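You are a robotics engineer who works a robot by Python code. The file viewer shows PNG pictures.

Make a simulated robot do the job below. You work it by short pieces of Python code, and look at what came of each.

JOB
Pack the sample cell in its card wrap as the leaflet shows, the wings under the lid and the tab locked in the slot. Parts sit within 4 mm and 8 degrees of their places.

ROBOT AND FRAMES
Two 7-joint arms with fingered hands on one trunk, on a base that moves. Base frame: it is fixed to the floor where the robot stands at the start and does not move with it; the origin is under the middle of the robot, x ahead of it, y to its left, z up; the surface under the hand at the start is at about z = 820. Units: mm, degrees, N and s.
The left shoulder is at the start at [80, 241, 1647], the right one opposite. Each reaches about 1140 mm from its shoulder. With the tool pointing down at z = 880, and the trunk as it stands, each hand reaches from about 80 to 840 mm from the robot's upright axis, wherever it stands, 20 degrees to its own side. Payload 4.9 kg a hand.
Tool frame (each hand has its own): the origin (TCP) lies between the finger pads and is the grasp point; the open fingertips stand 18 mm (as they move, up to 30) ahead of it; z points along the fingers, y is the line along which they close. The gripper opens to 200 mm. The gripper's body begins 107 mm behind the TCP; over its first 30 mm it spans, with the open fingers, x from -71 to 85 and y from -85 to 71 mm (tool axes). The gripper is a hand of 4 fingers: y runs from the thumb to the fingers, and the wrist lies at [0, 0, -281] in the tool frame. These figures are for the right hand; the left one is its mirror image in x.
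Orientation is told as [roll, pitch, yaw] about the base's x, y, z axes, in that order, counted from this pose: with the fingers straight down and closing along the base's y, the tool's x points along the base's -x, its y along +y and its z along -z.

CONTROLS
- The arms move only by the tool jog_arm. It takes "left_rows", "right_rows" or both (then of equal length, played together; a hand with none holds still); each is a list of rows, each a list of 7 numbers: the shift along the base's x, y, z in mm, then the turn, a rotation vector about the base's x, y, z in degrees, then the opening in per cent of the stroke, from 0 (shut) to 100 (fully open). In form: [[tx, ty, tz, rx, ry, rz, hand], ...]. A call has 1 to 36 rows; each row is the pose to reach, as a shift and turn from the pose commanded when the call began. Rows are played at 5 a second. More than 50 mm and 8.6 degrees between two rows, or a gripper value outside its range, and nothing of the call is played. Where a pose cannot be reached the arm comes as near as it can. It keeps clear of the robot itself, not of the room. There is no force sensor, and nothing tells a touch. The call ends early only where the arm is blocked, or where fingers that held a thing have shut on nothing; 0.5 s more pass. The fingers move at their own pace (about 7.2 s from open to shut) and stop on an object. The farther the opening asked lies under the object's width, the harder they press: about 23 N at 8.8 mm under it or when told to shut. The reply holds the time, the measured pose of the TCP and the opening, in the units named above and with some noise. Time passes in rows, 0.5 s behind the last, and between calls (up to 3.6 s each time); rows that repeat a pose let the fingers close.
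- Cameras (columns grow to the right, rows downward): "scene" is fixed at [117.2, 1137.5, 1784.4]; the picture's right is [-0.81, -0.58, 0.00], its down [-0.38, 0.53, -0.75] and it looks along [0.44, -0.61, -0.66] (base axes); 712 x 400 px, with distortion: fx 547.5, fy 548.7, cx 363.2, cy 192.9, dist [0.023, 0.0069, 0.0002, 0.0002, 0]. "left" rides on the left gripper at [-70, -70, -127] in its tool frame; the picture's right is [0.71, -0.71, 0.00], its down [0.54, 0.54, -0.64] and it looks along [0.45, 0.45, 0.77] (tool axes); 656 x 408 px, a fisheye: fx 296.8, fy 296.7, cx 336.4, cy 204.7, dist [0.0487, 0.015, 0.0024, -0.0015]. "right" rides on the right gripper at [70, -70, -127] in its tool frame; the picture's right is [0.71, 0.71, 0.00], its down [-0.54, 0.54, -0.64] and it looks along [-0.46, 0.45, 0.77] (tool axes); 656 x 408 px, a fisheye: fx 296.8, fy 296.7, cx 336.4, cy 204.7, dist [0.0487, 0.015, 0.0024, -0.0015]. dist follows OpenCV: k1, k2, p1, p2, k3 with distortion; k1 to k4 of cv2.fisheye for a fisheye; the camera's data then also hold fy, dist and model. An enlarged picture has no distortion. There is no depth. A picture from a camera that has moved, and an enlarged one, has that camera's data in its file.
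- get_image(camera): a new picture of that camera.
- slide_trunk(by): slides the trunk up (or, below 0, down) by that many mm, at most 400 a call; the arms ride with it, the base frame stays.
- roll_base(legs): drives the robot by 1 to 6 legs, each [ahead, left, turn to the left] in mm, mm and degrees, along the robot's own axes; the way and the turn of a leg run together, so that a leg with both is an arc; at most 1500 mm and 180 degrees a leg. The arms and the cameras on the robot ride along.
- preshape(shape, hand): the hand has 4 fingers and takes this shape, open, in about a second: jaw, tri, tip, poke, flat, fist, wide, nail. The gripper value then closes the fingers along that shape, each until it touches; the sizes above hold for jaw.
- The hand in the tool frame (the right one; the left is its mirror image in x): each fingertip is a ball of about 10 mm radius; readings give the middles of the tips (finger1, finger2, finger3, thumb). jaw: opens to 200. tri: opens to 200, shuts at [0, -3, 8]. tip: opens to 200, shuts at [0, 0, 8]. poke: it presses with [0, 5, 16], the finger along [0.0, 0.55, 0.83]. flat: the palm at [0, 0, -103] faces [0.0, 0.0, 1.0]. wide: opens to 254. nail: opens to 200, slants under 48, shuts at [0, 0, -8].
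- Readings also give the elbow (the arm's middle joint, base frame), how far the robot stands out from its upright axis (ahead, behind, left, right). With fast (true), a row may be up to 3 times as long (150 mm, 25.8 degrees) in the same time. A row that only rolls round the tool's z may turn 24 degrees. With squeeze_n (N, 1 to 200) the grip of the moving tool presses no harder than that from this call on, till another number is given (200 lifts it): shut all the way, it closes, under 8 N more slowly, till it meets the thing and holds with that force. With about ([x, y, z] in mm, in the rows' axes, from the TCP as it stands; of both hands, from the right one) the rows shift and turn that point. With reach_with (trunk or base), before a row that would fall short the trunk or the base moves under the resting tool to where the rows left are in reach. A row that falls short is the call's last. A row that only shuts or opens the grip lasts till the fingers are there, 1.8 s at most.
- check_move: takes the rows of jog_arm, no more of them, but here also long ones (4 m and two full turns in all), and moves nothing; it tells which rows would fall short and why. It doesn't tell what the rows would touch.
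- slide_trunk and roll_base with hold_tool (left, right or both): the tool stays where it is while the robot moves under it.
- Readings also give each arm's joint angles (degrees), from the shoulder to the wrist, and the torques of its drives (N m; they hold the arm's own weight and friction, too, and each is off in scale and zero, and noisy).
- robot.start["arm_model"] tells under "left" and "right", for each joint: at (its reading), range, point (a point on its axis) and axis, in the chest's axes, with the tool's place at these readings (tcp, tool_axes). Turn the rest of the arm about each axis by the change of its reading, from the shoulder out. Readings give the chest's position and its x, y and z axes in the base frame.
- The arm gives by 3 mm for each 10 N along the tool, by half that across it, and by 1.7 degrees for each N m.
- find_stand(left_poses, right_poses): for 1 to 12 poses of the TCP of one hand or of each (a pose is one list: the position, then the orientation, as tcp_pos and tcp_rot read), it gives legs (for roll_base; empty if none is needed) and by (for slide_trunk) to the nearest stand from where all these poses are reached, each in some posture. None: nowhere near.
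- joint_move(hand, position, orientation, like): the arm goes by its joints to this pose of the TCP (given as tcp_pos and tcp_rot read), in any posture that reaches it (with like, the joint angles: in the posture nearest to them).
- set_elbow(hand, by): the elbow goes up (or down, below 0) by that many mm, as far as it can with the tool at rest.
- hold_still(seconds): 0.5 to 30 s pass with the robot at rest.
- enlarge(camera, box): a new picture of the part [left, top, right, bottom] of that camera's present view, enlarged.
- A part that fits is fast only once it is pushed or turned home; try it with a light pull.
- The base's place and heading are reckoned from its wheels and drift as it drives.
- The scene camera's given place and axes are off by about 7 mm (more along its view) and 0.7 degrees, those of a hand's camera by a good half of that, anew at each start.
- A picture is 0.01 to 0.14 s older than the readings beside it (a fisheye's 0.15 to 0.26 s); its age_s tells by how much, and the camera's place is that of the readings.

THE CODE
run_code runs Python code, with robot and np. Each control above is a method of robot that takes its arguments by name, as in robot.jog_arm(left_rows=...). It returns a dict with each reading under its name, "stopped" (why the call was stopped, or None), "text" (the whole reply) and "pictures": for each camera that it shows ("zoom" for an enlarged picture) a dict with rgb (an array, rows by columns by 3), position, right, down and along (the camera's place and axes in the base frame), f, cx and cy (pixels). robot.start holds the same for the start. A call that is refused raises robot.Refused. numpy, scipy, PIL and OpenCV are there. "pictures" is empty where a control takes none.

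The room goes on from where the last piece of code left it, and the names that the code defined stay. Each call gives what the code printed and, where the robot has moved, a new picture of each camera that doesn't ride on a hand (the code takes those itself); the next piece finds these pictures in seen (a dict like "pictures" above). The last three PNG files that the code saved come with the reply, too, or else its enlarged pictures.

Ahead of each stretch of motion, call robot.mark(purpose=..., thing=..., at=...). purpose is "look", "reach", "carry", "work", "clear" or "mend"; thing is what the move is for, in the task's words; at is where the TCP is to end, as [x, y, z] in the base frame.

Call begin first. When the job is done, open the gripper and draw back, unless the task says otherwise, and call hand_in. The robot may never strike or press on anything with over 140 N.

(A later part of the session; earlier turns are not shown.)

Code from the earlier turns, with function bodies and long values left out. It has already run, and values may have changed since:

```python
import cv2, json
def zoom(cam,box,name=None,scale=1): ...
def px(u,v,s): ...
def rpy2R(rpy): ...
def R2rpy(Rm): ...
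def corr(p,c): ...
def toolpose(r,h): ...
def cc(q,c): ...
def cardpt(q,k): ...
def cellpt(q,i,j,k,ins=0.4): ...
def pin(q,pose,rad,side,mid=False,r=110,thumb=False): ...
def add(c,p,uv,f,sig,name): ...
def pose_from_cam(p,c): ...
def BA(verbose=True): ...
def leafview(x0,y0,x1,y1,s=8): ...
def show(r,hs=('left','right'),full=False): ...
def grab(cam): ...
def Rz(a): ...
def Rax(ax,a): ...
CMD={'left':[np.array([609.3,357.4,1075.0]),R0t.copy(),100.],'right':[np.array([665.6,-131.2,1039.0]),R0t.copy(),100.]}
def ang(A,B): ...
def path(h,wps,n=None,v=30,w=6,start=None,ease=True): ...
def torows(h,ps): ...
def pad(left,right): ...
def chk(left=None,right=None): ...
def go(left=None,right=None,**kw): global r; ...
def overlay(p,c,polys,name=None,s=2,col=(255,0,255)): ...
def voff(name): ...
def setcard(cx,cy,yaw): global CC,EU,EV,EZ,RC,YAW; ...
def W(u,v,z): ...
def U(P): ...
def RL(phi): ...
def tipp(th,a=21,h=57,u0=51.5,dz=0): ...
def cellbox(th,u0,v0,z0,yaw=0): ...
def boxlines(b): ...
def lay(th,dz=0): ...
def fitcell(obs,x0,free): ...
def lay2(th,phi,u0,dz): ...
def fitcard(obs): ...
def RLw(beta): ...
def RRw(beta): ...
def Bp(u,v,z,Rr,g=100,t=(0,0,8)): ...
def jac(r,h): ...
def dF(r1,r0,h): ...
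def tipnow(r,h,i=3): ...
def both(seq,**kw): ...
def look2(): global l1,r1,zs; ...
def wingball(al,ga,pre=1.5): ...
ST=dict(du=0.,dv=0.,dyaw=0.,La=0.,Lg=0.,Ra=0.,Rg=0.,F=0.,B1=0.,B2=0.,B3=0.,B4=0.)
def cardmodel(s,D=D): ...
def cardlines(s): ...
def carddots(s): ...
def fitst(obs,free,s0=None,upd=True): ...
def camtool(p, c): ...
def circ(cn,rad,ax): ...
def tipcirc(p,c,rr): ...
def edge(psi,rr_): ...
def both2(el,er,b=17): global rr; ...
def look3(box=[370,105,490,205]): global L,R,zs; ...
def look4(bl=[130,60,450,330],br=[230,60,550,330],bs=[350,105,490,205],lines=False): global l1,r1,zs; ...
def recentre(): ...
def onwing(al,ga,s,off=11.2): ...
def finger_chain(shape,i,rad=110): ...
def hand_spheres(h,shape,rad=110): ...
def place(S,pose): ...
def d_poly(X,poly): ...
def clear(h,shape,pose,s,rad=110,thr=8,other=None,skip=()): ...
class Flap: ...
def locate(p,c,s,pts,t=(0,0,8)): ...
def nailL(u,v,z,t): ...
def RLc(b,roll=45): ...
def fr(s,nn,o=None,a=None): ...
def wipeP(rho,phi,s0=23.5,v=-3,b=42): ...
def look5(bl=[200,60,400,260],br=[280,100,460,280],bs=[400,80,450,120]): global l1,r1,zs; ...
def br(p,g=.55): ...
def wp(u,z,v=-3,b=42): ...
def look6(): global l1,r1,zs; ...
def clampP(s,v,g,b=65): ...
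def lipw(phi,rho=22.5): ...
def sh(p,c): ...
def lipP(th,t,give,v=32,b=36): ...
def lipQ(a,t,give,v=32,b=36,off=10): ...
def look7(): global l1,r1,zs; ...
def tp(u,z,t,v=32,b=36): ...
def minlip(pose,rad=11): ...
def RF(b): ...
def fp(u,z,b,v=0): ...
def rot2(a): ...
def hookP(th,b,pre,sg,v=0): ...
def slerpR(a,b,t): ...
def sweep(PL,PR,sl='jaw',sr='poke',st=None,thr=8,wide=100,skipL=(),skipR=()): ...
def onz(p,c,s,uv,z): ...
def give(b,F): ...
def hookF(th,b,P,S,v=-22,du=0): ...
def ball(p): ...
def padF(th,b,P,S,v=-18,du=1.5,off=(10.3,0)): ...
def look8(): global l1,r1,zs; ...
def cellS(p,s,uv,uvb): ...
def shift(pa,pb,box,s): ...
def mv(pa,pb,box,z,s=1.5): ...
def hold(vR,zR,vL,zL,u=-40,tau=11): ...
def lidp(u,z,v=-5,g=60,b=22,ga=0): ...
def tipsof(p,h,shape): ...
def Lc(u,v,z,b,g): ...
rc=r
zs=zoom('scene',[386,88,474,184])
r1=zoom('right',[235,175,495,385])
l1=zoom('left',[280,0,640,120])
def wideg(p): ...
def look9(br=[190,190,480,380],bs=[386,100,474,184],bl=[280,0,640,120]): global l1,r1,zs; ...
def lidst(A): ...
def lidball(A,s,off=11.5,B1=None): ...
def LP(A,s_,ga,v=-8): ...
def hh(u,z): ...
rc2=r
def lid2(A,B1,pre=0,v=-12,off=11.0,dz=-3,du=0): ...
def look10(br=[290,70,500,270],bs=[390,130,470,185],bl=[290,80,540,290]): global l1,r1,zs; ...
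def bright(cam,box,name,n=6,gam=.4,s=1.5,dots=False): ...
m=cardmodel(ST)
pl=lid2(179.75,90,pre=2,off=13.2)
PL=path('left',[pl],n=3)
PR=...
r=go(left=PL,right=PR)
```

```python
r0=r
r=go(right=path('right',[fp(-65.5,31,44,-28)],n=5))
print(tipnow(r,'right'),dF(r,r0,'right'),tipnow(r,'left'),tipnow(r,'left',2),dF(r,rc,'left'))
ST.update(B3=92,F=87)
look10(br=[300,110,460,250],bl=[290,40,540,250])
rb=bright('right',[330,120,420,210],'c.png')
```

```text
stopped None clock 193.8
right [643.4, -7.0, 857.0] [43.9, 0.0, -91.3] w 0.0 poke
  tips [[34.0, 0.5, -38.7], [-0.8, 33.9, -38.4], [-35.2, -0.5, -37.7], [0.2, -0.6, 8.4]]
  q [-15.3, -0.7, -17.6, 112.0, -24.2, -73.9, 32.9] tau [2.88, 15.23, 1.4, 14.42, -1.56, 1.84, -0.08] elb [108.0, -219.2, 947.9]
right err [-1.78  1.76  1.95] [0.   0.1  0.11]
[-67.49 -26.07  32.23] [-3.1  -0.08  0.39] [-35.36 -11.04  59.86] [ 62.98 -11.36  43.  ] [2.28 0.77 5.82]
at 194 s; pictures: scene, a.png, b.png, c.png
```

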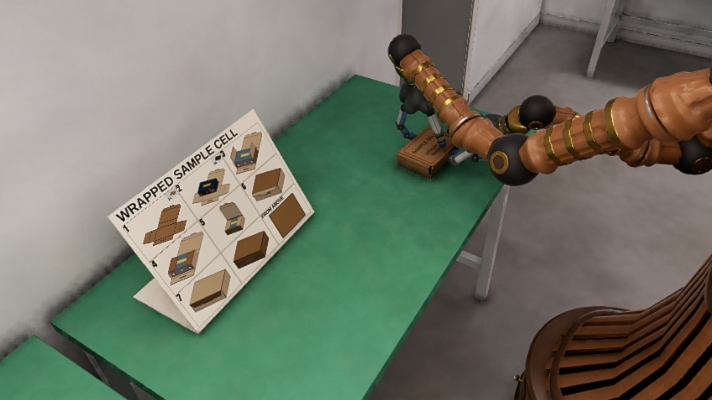

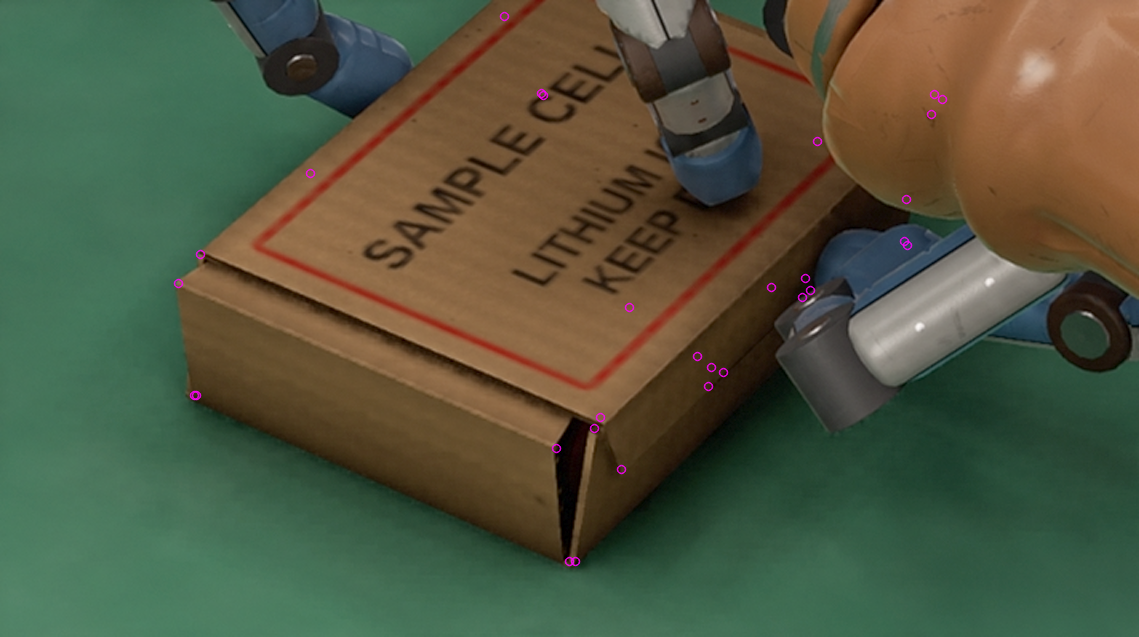

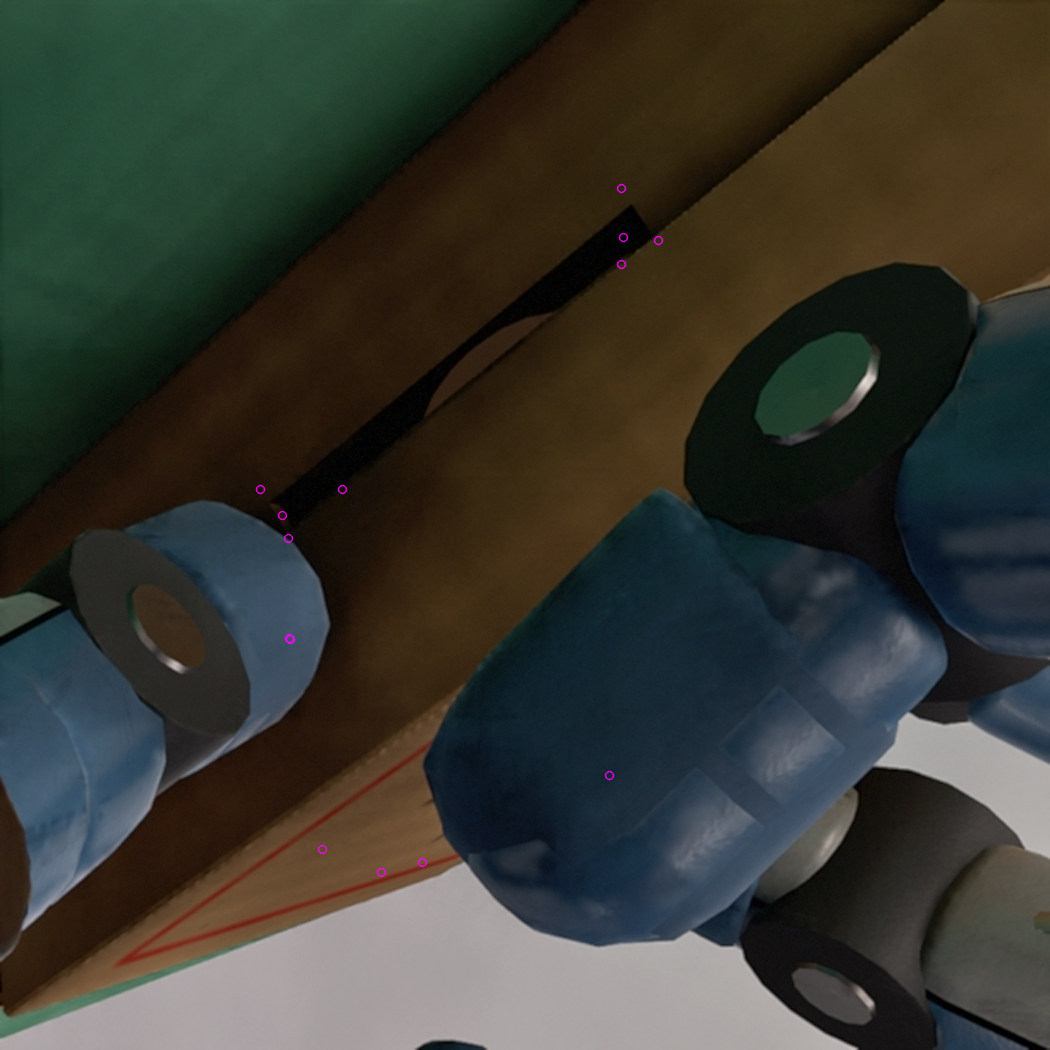

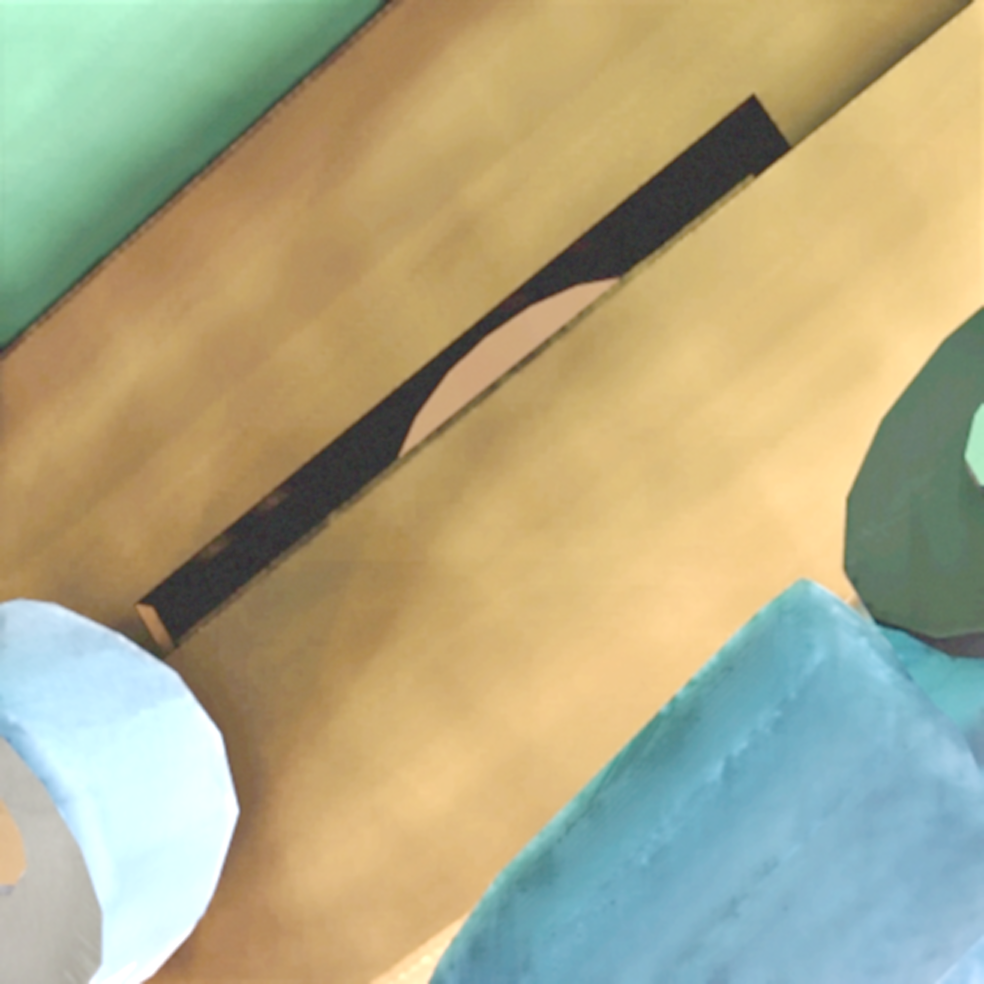

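```python
PL=path('left',[lid2(182,90,pre=1.5,off=13.2)],n=2)
PR=[fp(-65.2,30,44,-28),fp(-64.5,29,44,-28),fp(-64.5,29,44,-28)]+path('right',[fp(-82,31,44,-28)],n=4,start=fp(-64.5,29,44,-28))
r=go(left=PL,right=PR)
print(tipnow(r,'right'),dF(r,r0,'right'),tipnow(r,'left'),tipnow(r,'left',2),dF(r,rc,'left'))
look10(br=[300,110,460,250],bl=[290,40,540,250])
rb=bright('right',[335,125,425,215],'c.png')
```

```text
stopped None clock 196.0
left [732.8, -38.6, 895.9] [9.5, -20.9, -136.7] w 120.0 jaw
  tips [[-70.2, -0.4, 7.8], [-0.4, 70.1, 7.5], [68.5, -0.2, 7.8], [-0.3, -70.6, 8.3]]
  q [1.0, 40.1, -27.0, 70.4, 41.1, -103.5, -13.4] tau [1.88, 25.16, 3.43, 10.53, -0.04, 0.05, -0.08] elb [396.3, 227.7, 1078.9]
right [628.9, -6.5, 855.1] [44.0, 0.0, -91.3] w 0.0 poke
  tips [[34.0, 0.5, -38.7], [-0.8, 33.9, -38.4], [-35.2, -0.5, -37.7], [0.6, 0.1, 8.7]]
  q [-15.7, -2.3, -17.9, 113.5, -25.1, -74.1, 33.4] tau [1.82, 12.87, -1.11, 14.42, -1.19, 1.16, -0.11] elb [98.4, -222.5, 945.4]
left err [-0.92 -0.75  3.42] [ 0.6   0.61 -0.17]
right err [0.21 1.86 0.05] [0.   0.   0.11]
[-81.28 -25.53  30.61] [ 2.74 -0.31 -0.96] [-35.99 -12.33  59.17] [ 61.55 -13.36  45.95] [ 0.5   0.43 12.03]
at 196 s; pictures: scene, a.png, b.png, c.png
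```

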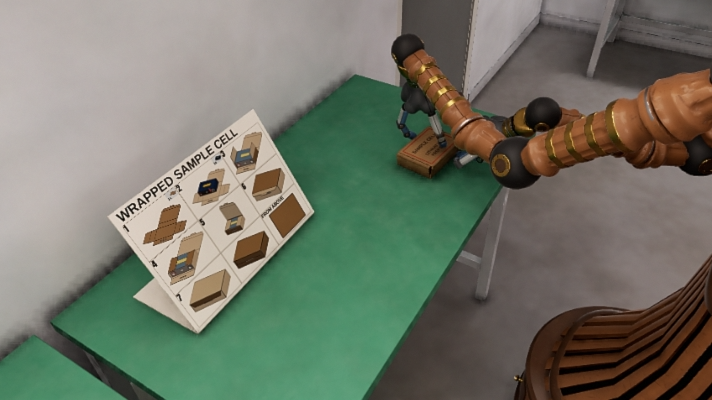

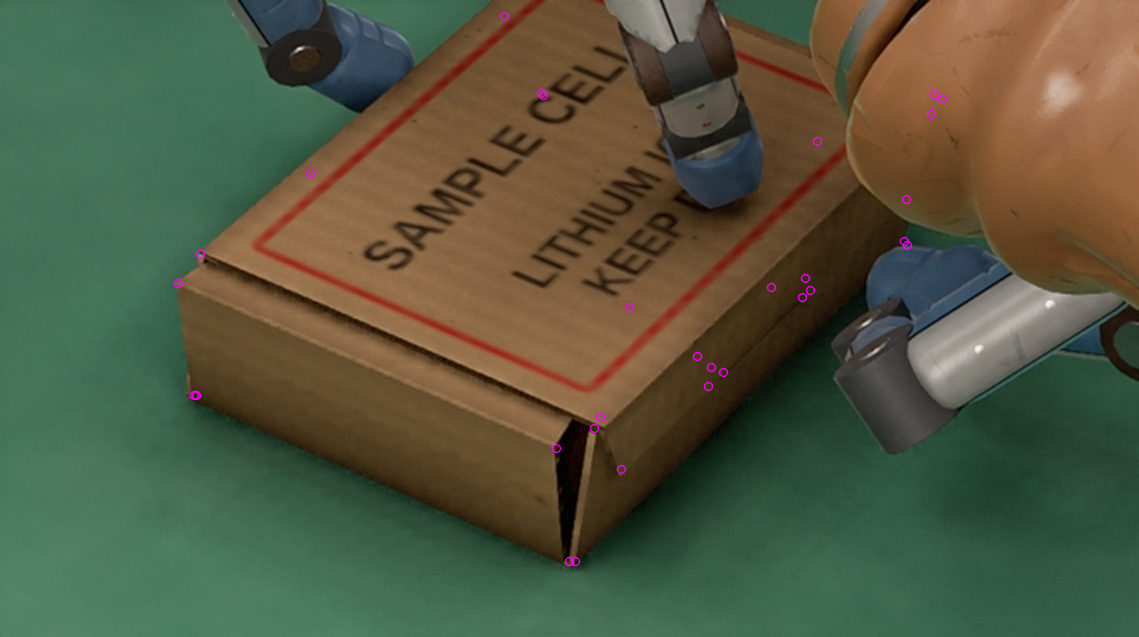

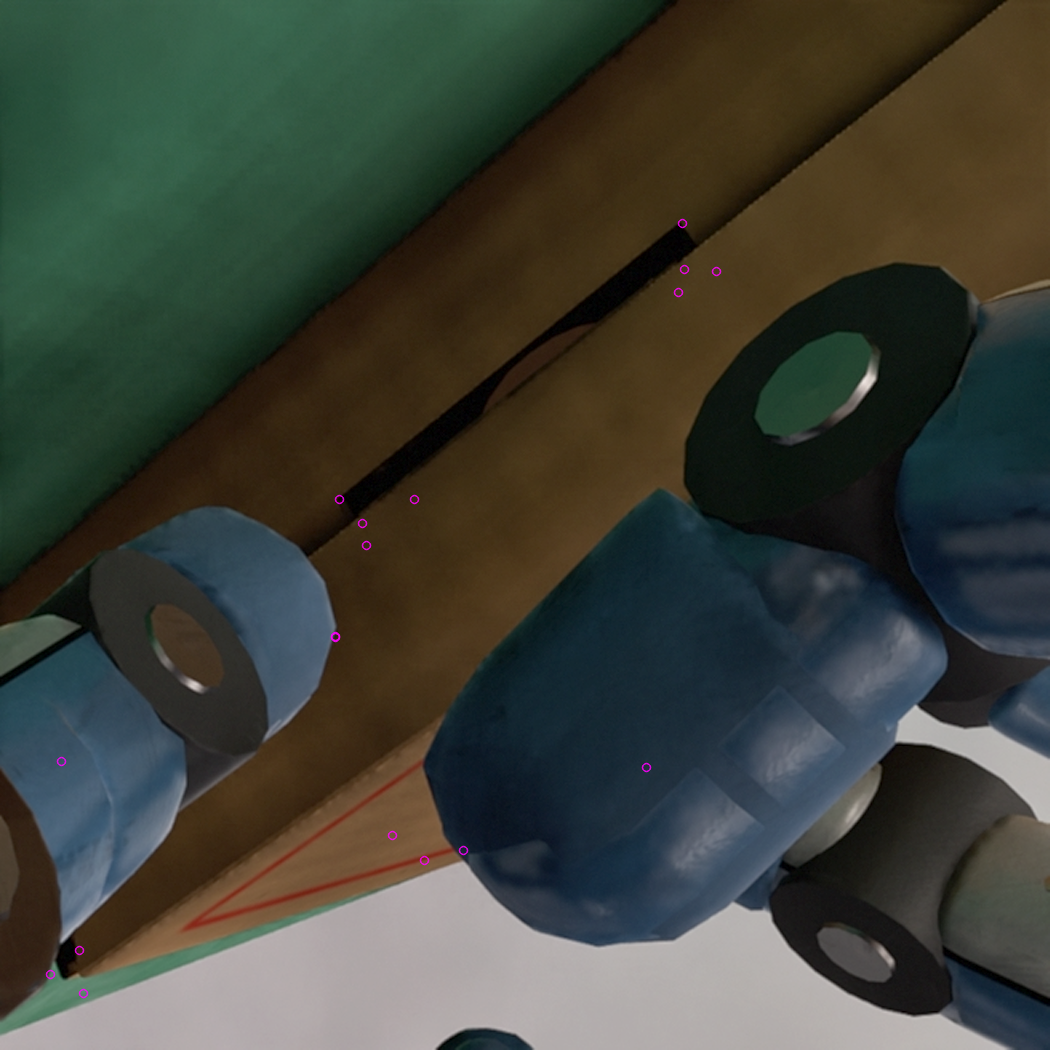

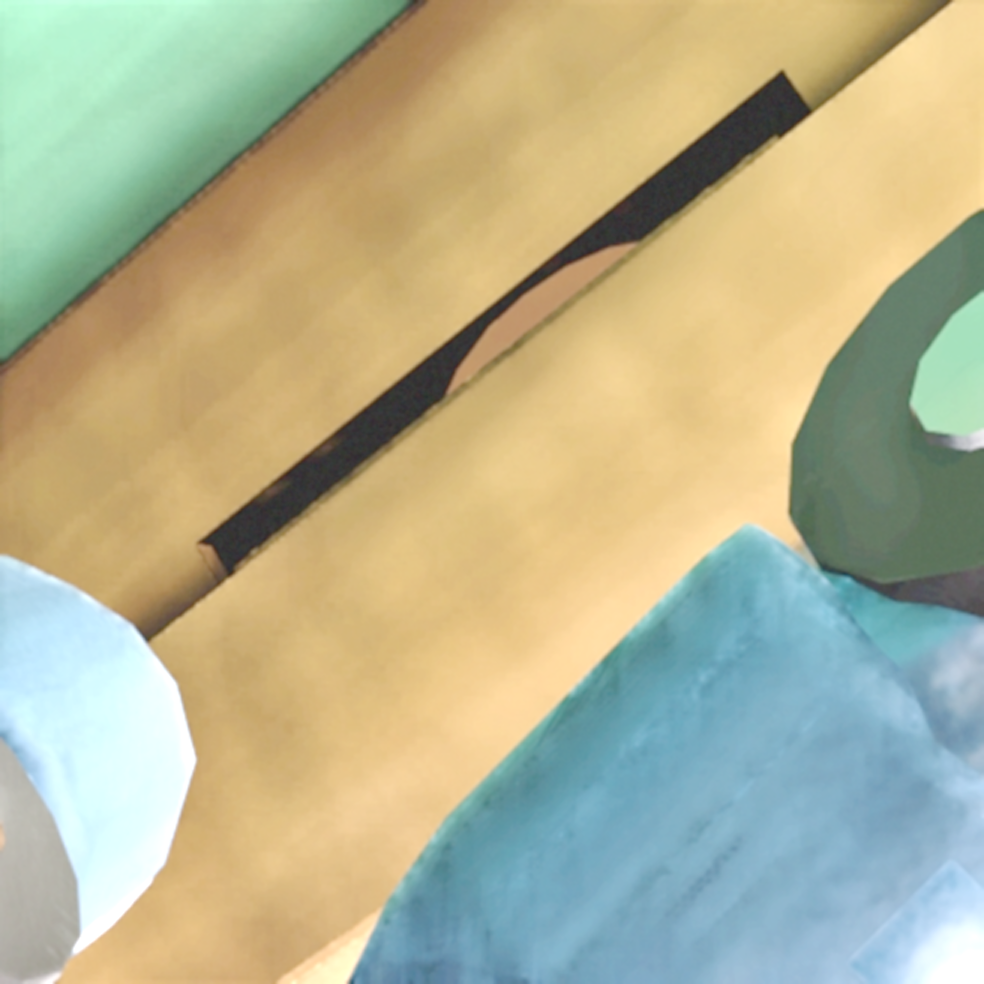

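```python
ST.update(B1=91,B2=88.5,B3=94,F=86);recentre()
RS=Rax(EV,-7)@RLw(0)
def sq(z,g): return Bp(-4,0,z,RS,g)
L0=CMD['left']
PL=path('left',[[L0[0]+[3,0,26],L0[1],0]],n=3,ease=False)
PL+=path('left',[Bp(2,-8,88,slerpR(L0[1],RS,.85),0),sq(70,0)],n=10,start=PL[-1])
for i,p in enumerate(PL): p[2]=min(97,60+2.9*(i+1))
RE=Bp(-215,-215,150,Rz(35)@RF(35))
PR=path('right',[fp(-150,60,44,-55),RE],n=11)
sweep(PL+[sq(50,97),sq(36,97),sq(36,77)],PR,thr=8)
print(RE[0]);chk(PL+[sq(36,97)],PR)
```

```text
0 L ['f3.2-back 5', 'f3.2-lid 5', 'th.2-lid 7'] R []
14 L ['th.2-Lwall 7', 'th.2-Lwing 7'] R []
15 L ['th.1-Lwall 5', 'th.2-Lwall -11', 'th.1-Lwing 4', 'th.2-Lwing -10', 'f2.1-Rwall 4', 'f2.2-Rwall -10', 'f2.1-Rwing 4', 'f2.2-Rwing -10', 'f2.1-lid 4', 'f2.2-lid -3', 'th.1-lid 4', 'th.2-lid -3', 'f2.2-cell 3', 'th.2-cell 3'] R []
[ 490.19 -193.13  974.85]
14 every row is in reach
left fingertips at the last pose, as now bent (base frame): [[641.0, 20.0, 846.0], [708.0, -52.0, 854.0], [779.0, 16.0, 863.0], [712.0, 88.0, 854.0]]
right fingertips at the last pose, as now bent (base frame): [[453.0, -176.0, 1008.0], [496.0, -188.0, 1026.0], [492.0, -233.0, 1007.0], [494.0, -189.0, 969.0]]
at 196 s; pictures: scene
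```

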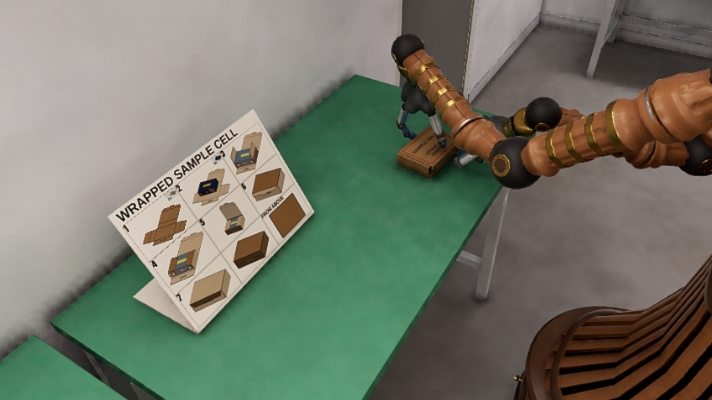

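```python
RE=Bp(-235,-165,140,Rz(25)@RF(35)@Rz(-20))
PR=path('right',[fp(-150,60,44,-55),RE],n=11)
sweep(PL+[sq(36,97)],PR,thr=4);chk(PL,PR)
robot.mark(purpose='reach',thing='side walls of the card wrap',at=list(map(float,sq(36,97)[0])))
r=go(left=PL,right=PR)
zs=zoom('scene',[385,115,475,190]);overlay(zs,'S',carddots(ST),'a.png',1.8)
l1=zoom('left',[200,90,480,330]);overlay(l1,'L',carddots(ST),'b.png',1.5)
r1=robot.get_image(camera='right')['pictures']['right'];overlay(r1,'R',[],'c.png',1.8)
```

```text
13 right hand would fall short: row 10, 11, 12, 13 (row 10: joint 4 at its end (1 is at the shoulder); short by 9.0 mm and 2.0 degrees; the last pose is in reach with the trunk moved by 50.0 mm; with reach_with the robot looks for a place from which the rows are in reach)
left fingertips at the last pose, as now bent (base frame): [[641.0, 20.0, 880.0], [708.0, -52.0, 888.0], [779.0, 16.0, 897.0], [712.0, 88.0, 888.0]]
right fingertips at the last pose, as now bent (base frame): [[430.0, -124.0, 991.0], [471.0, -128.0, 1015.0], [474.0, -175.0, 1004.0], [476.0, -138.0, 959.0]]
stopped None clock 198.6
left [720.1, 4.1, 916.3] [4.9, 0.5, -169.8] w 176.6 jaw
  tips [[-99.1, 0.3, 8.2], [-0.2, 99.0, 8.2], [98.8, -0.2, 7.9], [0.0, -98.7, 8.2]]
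  q [8.1, 39.2, -42.1, 84.6, 30.1, -109.1, -40.5] tau [0.42, 28.4, 6.36, 12.25, 0.16, -0.17, 0.06] elb [387.1, 257.5, 1072.1]
right [476.2, -123.2, 954.9] [35.1, -10.2, -55.3] w 0.0 poke
  tips [[34.0, 0.5, -38.7], [-0.8, 33.9, -38.4], [-35.2, -0.5, -37.7], [0.6, 0.1, 8.7]]
  q [-14.9, -19.1, 0.5, 147.0, 3.7, -91.5, -22.1] tau [1.81, 3.8, 0.34, 12.97, -0.13, 0.89, -0.02] elb [-24.2, -270.1, 960.0]
left err [  9.99 -14.2   20.06] [-5.37  6.12 11.5 ]
right err [ 4.95 18.67 -9.95] [ 1.93 -0.7  -4.93]
at 199 s; pictures: scene, a.png, b.png, c.png
```

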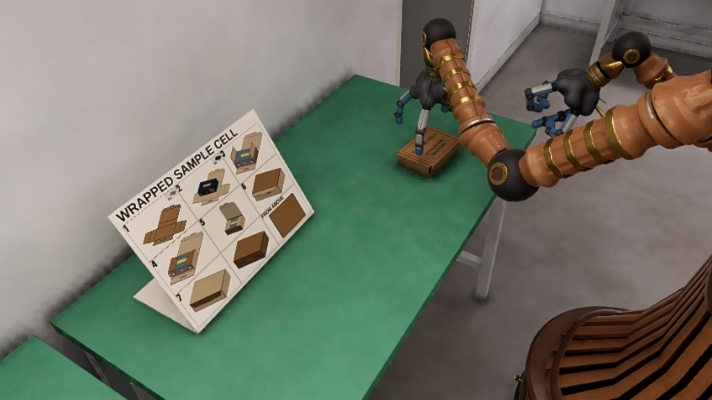

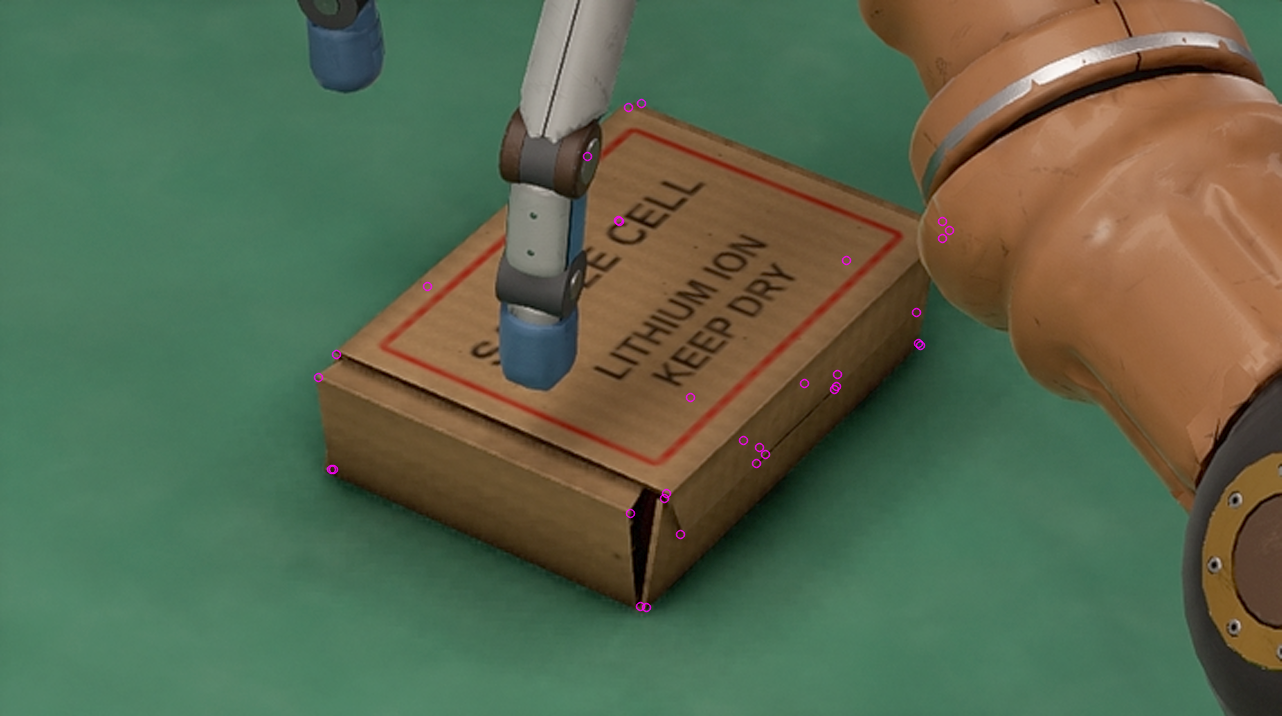

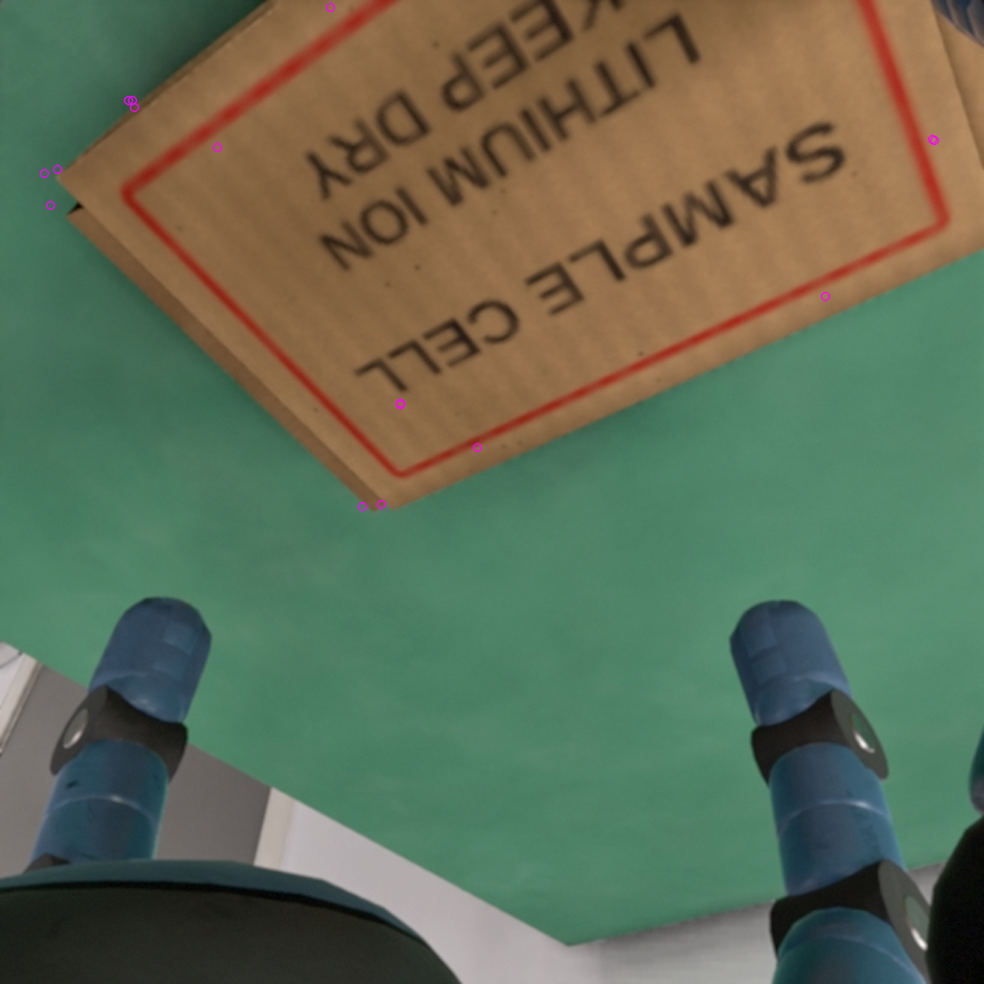

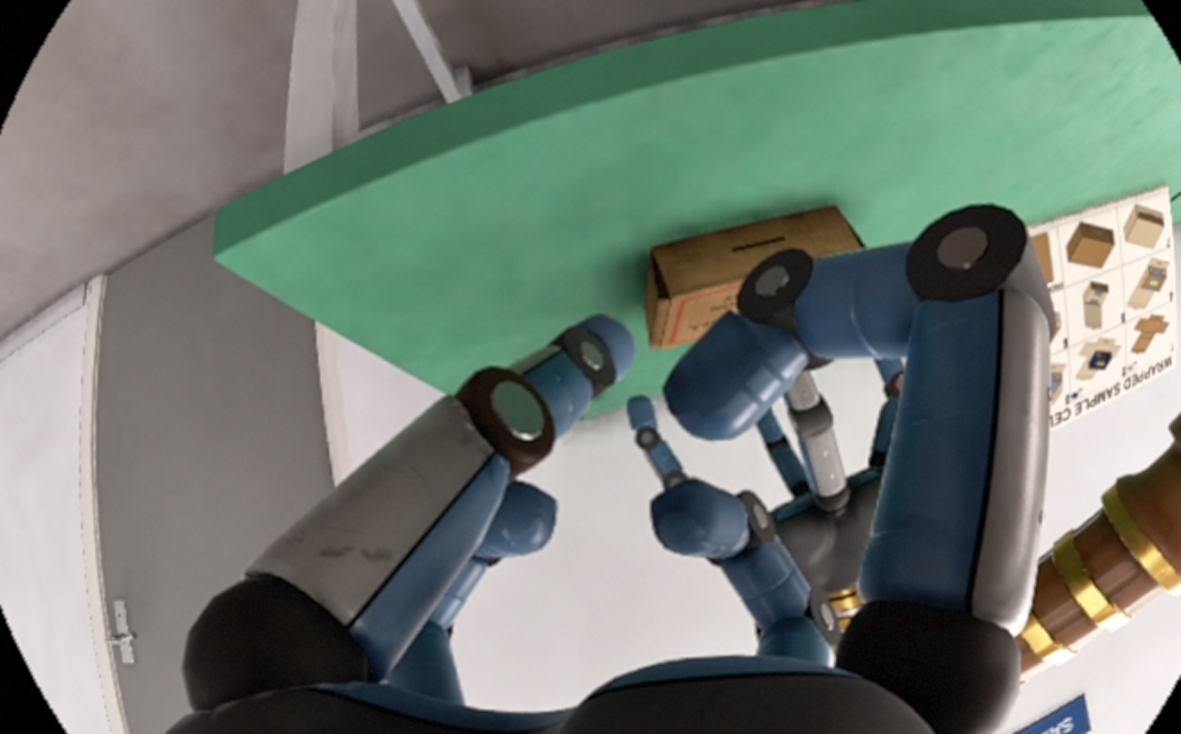

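```python
print([round(float(np.linalg.norm(p[0]-r['left_tcp_pos'])),1) for p in PL])
CMD['left']=[np.array(PL[9][0]),np.array(PL[9][1]),PL[9][2]]
CMD['right']=[np.array(r['right_tcp_pos'],float),rpy2R(r['right_tcp_rot']),100]
assert np.linalg.norm(CMD['left'][0]-r['left_tcp_pos'])<3.5
P2=path('left',[sq(66,97),sq(38,97)],n=7)
for i,p in enumerate(P2): p[2]=min(98,PL[9][2]+2.9*(i+1))
sweep(P2,[CMD['right']],thr=6)
c=robot.check_move(left_rows=torows('left',P2))['text'];print(c)
if 'every row is in reach' in c:
    r=go(left=P2)
    zs=zoom('scene',[385,115,475,190]);overlay(zs,'S',[],'a.png',1.8)
    l1=robot.get_image(camera='left')['pictures']['left'];overlay(l1,'L',carddots(ST),'b.png',1.8)
    print([tipnow(r,'left',i).round(1) for i in range(4)])
```

```text
[46.9, 45.2, 45.2, 41.3, 36.0, 29.6, 22.3, 14.6, 6.8, 1.0, 7.5, 16.6, 26.5]
every row is in reach
left fingertips at the last pose, as now bent (base frame): [[612.0, 21.0, 844.0], [707.0, -80.0, 856.0], [809.0, 16.0, 868.0], [713.0, 117.0, 856.0]]
stopped None clock 200.3
left [708.5, 17.8, 864.1] [0.1, 6.8, 178.2] w 193.0 jaw
  tips [[-107.7, -0.1, 8.3], [0.3, 108.4, 7.9], [107.9, -0.2, 7.6], [-0.2, -106.8, 7.6]]
  q [12.7, 34.7, -49.8, 87.4, 22.8, -103.7, -51.8] tau [0.81, 24.99, 6.8, 12.29, -0.26, -0.08, 0.04] elb [358.3, 271.6, 1044.6]
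left err [-1.61 -0.5  -0.14] [-0.09  0.2  -0.17]
[array([-112.5,   -0.2,   24.8]), array([  -5.7, -109. ,   38.2]), array([101.5,  -0.7,  51. ]), array([ -5.6, 106.2,  38. ])]
at 200 s; pictures: scene, a.png, b.png
```

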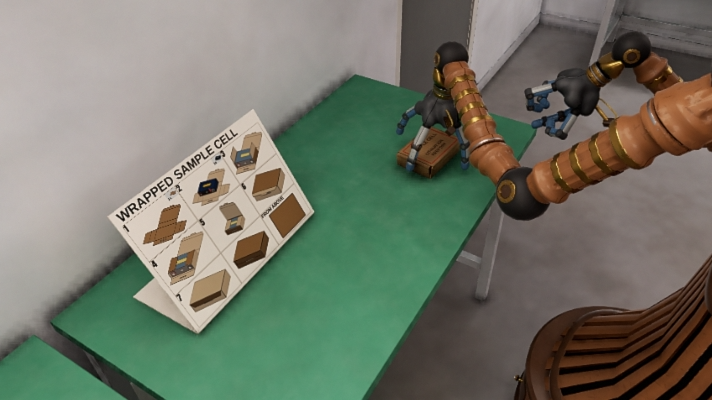

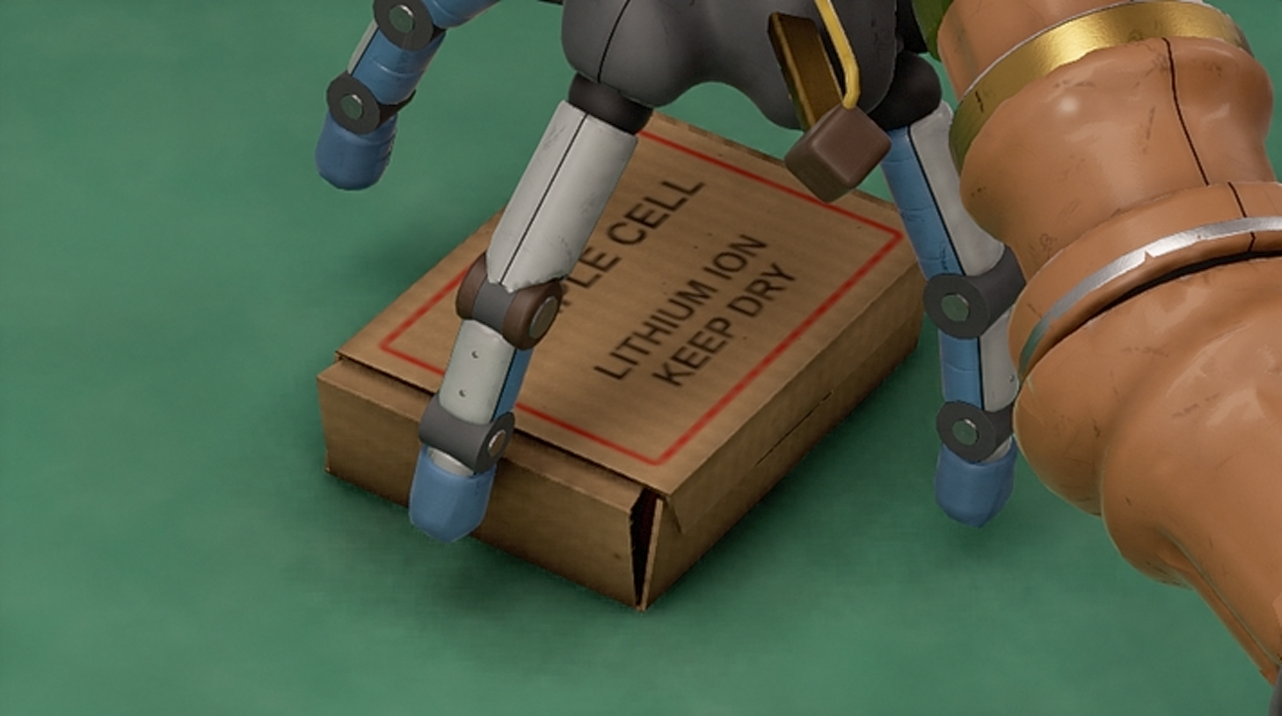

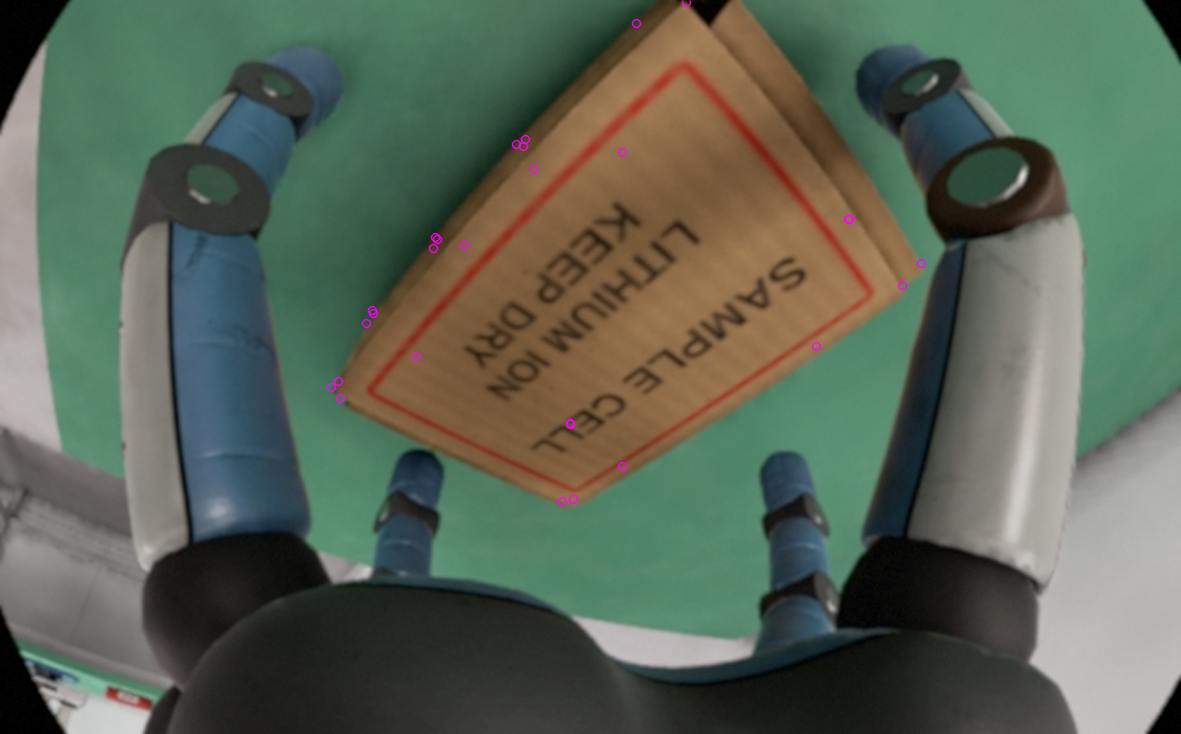

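```python
robot.mark(purpose='work',thing='side walls of the card wrap (press them upright)',at=list(map(float,sq(38,77)[0])))
pq=Bp(-3,1,38,RS,77)
P3=path('left',[pq],n=3);P3+=[list(pq) for _ in range(6)]
for i,p in enumerate(P3): p[2]=max(76.5,97-2.8*(i+1))
r=go(left=P3,squeeze_n=10);print([tipnow(r,'left',i).round(1) for i in range(4)])
zs=zoom('scene',[385,115,475,190]);overlay(zs,'S',[],'a.png',1.6)
r=go(left=[[pq[0],pq[1],85]])
zs=zoom('scene',[385,115,475,190]);overlay(zs,'S',[],'b.png',1.8)
l1=zoom('left',[170,0,530,300]);overlay(l1,'L',[],'c.png',1.8)
```

```text
stopped None clock 208.5
left [710.3, 19.9, 864.7] [0.1, 6.8, 178.2] w 147.1 jaw
  tips [[-76.5, 0.4, 9.6], [0.4, 88.0, 10.2], [75.1, -0.2, 10.4], [0.0, -85.9, 8.5]]
  q [12.7, 34.7, -49.7, 87.3, 22.9, -103.5, -51.9] tau [1.32, 24.7, 7.27, 12.5, -0.09, 0.26, -0.03] elb [358.3, 271.6, 1044.6]
left err [-0.84  0.63  0.46] [-0.09  0.2  -0.17]
[array([-79.7,   1.4,  27.8]), array([ -3.5, -86.4,  36.5]), array([71. ,  1.6, 45. ]), array([-3.6, 87.5, 37.8])]
stopped None clock 210.2
left [710.3, 19.9, 864.6] [0.1, 6.8, 178.2] w 170.5 jaw
  tips [[-95.7, -0.4, 8.9], [-0.1, 94.4, 7.7], [95.6, 0.3, 7.7], [1.1, -95.7, 8.1]]
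  q [12.7, 34.7, -49.7, 87.2, 22.8, -103.6, -51.9] tau [1.46, 25.28, 6.49, 12.66, -0.16, 0.06, 0.06] elb [358.3, 271.6, 1044.6]
left err [-0.84  0.63  0.36] [-0.09  0.2  -0.17]
at 210 s; pictures: scene, a.png, b.png, c.png
```

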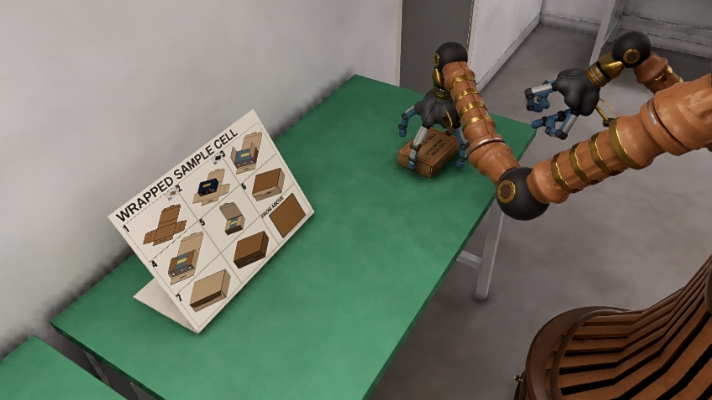

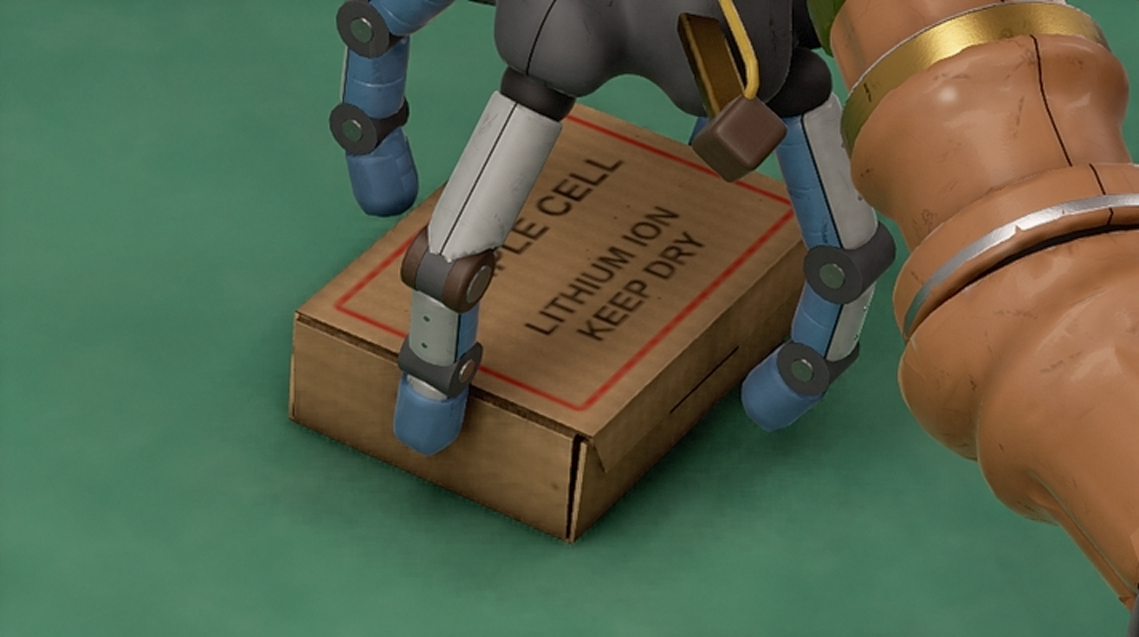

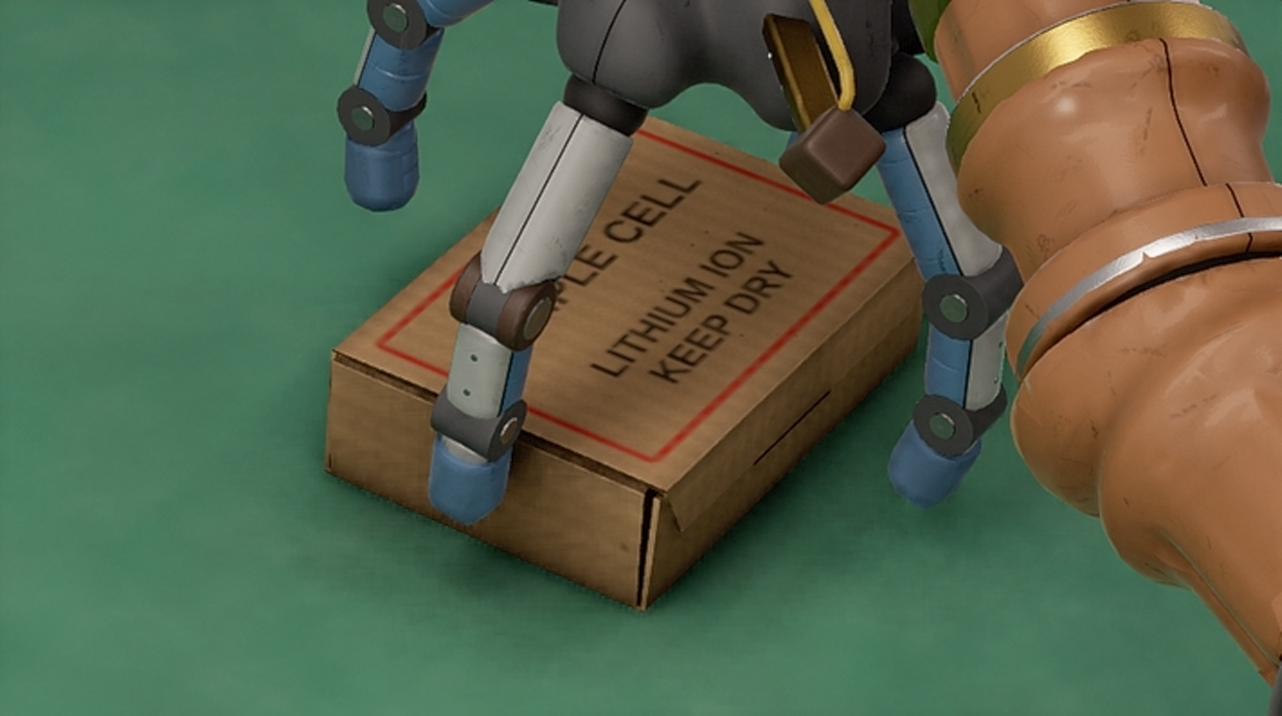

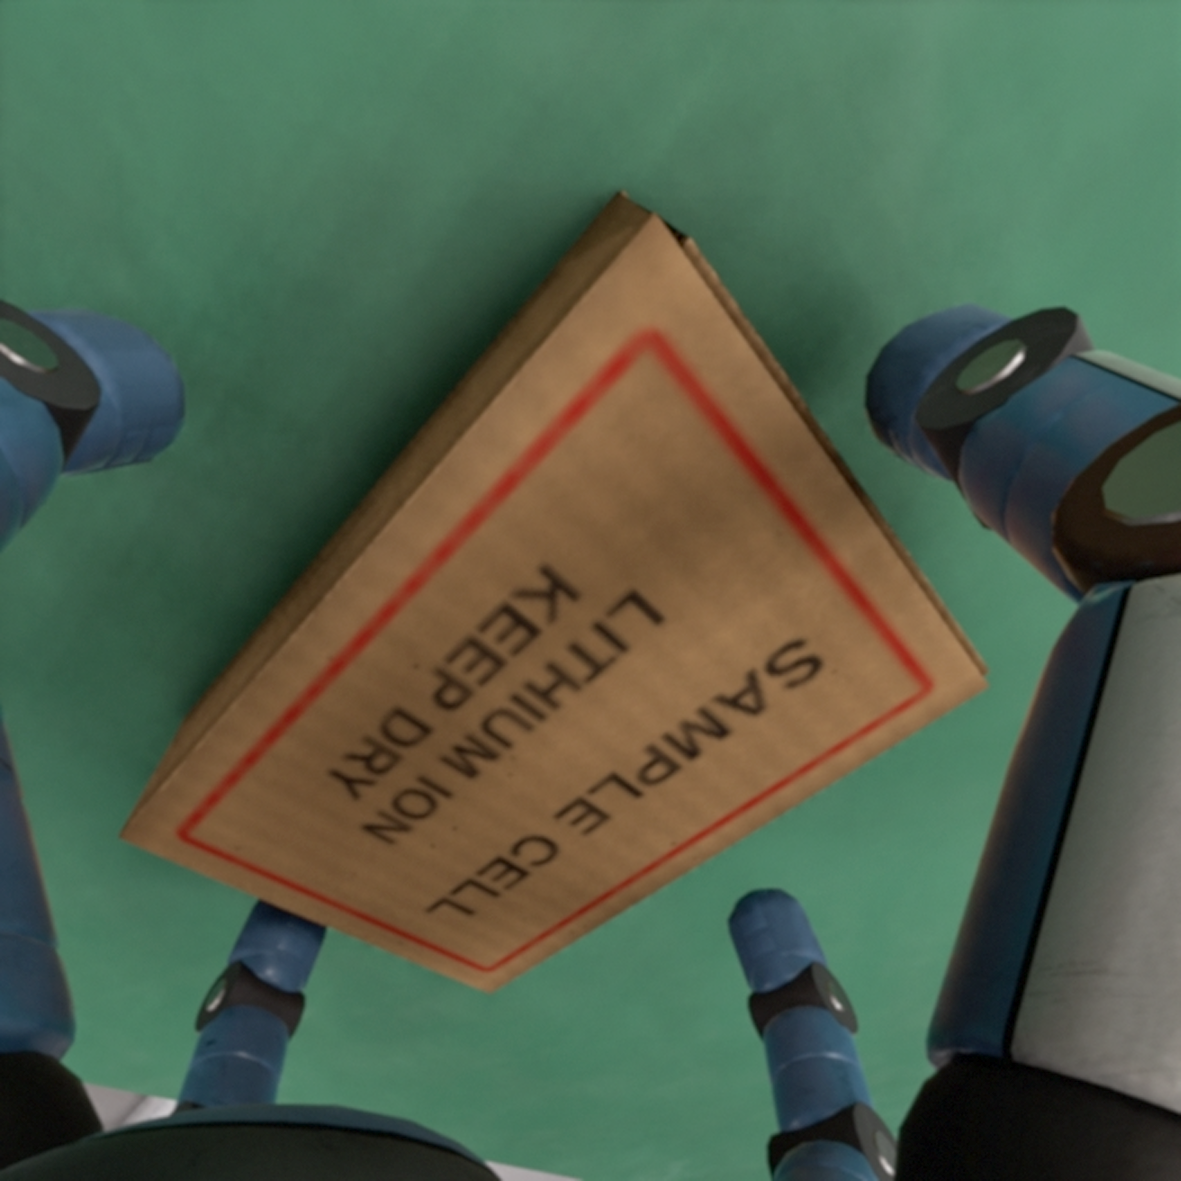

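```python
LE=Bp(-110,170,170,Rax(EV,-22)@RLw(18),100)
P4=path('left',[Bp(-6,3,92,Rax(EV,-10)@RLw(2),95),LE],n=11)
for i,p in enumerate(P4): p[2]=min(100,85+2.8*(i+1))
sweep(P4,[CMD['right']],st={**ST,'La':89,'Ra':89},thr=6)
c=robot.check_move(left_rows=torows('left',P4))['text'];print(c)
if 'every row is in reach' in c:
    robot.mark(purpose='clear',thing='wrapped sample cell',at=list(map(float,LE[0])))
    r=go(left=P4,squeeze_n=200)
    r=robot.preshape(shape='jaw',hand='right');show(r,['right'])
    zs=zoom('scene',[388,120,468,186]);overlay(zs,'S',[],'a.png',2)
    r1=zoom('right',[345,95,500,215]);overlay(r1,'R',[],'b.png',1.8)
    l1=robot.get_image(camera='left')['pictures']['left'];overlay(l1,'L',[],'c.png',1.8)
```

```text
every row is in reach
left fingertips at the last pose, as now bent (base frame): [[521.0, 194.0, 953.0], [596.0, 102.0, 1015.0], [697.0, 189.0, 1024.0], [623.0, 281.0, 960.0]]
stopped None clock 213.0
left [604.9, 194.8, 994.2] [18.1, 22.1, 178.6] w 199.6 jaw
  tips [[-108.6, 0.0, 8.2], [-0.1, 108.7, 7.5], [109.7, 0.1, 7.6], [0.3, -109.5, 8.2]]
  q [44.8, 13.7, -43.2, 127.8, 30.7, -112.3, -77.4] tau [0.52, 14.36, 2.32, 11.1, 0.44, 0.6, 0.12] elb [196.9, 317.0, 973.3]
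left err [-2.32  1.02 -1.15] [-0.1 -0.1  0.2]
stopped None clock 213.9
right [474.8, -120.8, 954.8] [35.1, -10.2, -55.4] w 189.1 jaw
  tips [[104.5, 0.3, 9.0], [0.8, 104.8, 8.8], [-104.8, 0.1, 9.0], [0.0, -107.8, 8.7]]
  q [-14.9, -19.1, 0.5, 146.8, 3.7, -91.4, -22.1] tau [2.0, 3.2, -0.17, 12.34, -0.35, 1.04, -0.07] elb [-23.4, -269.8, 961.9]
at 214 s; pictures: scene, a.png, b.png, c.png
```

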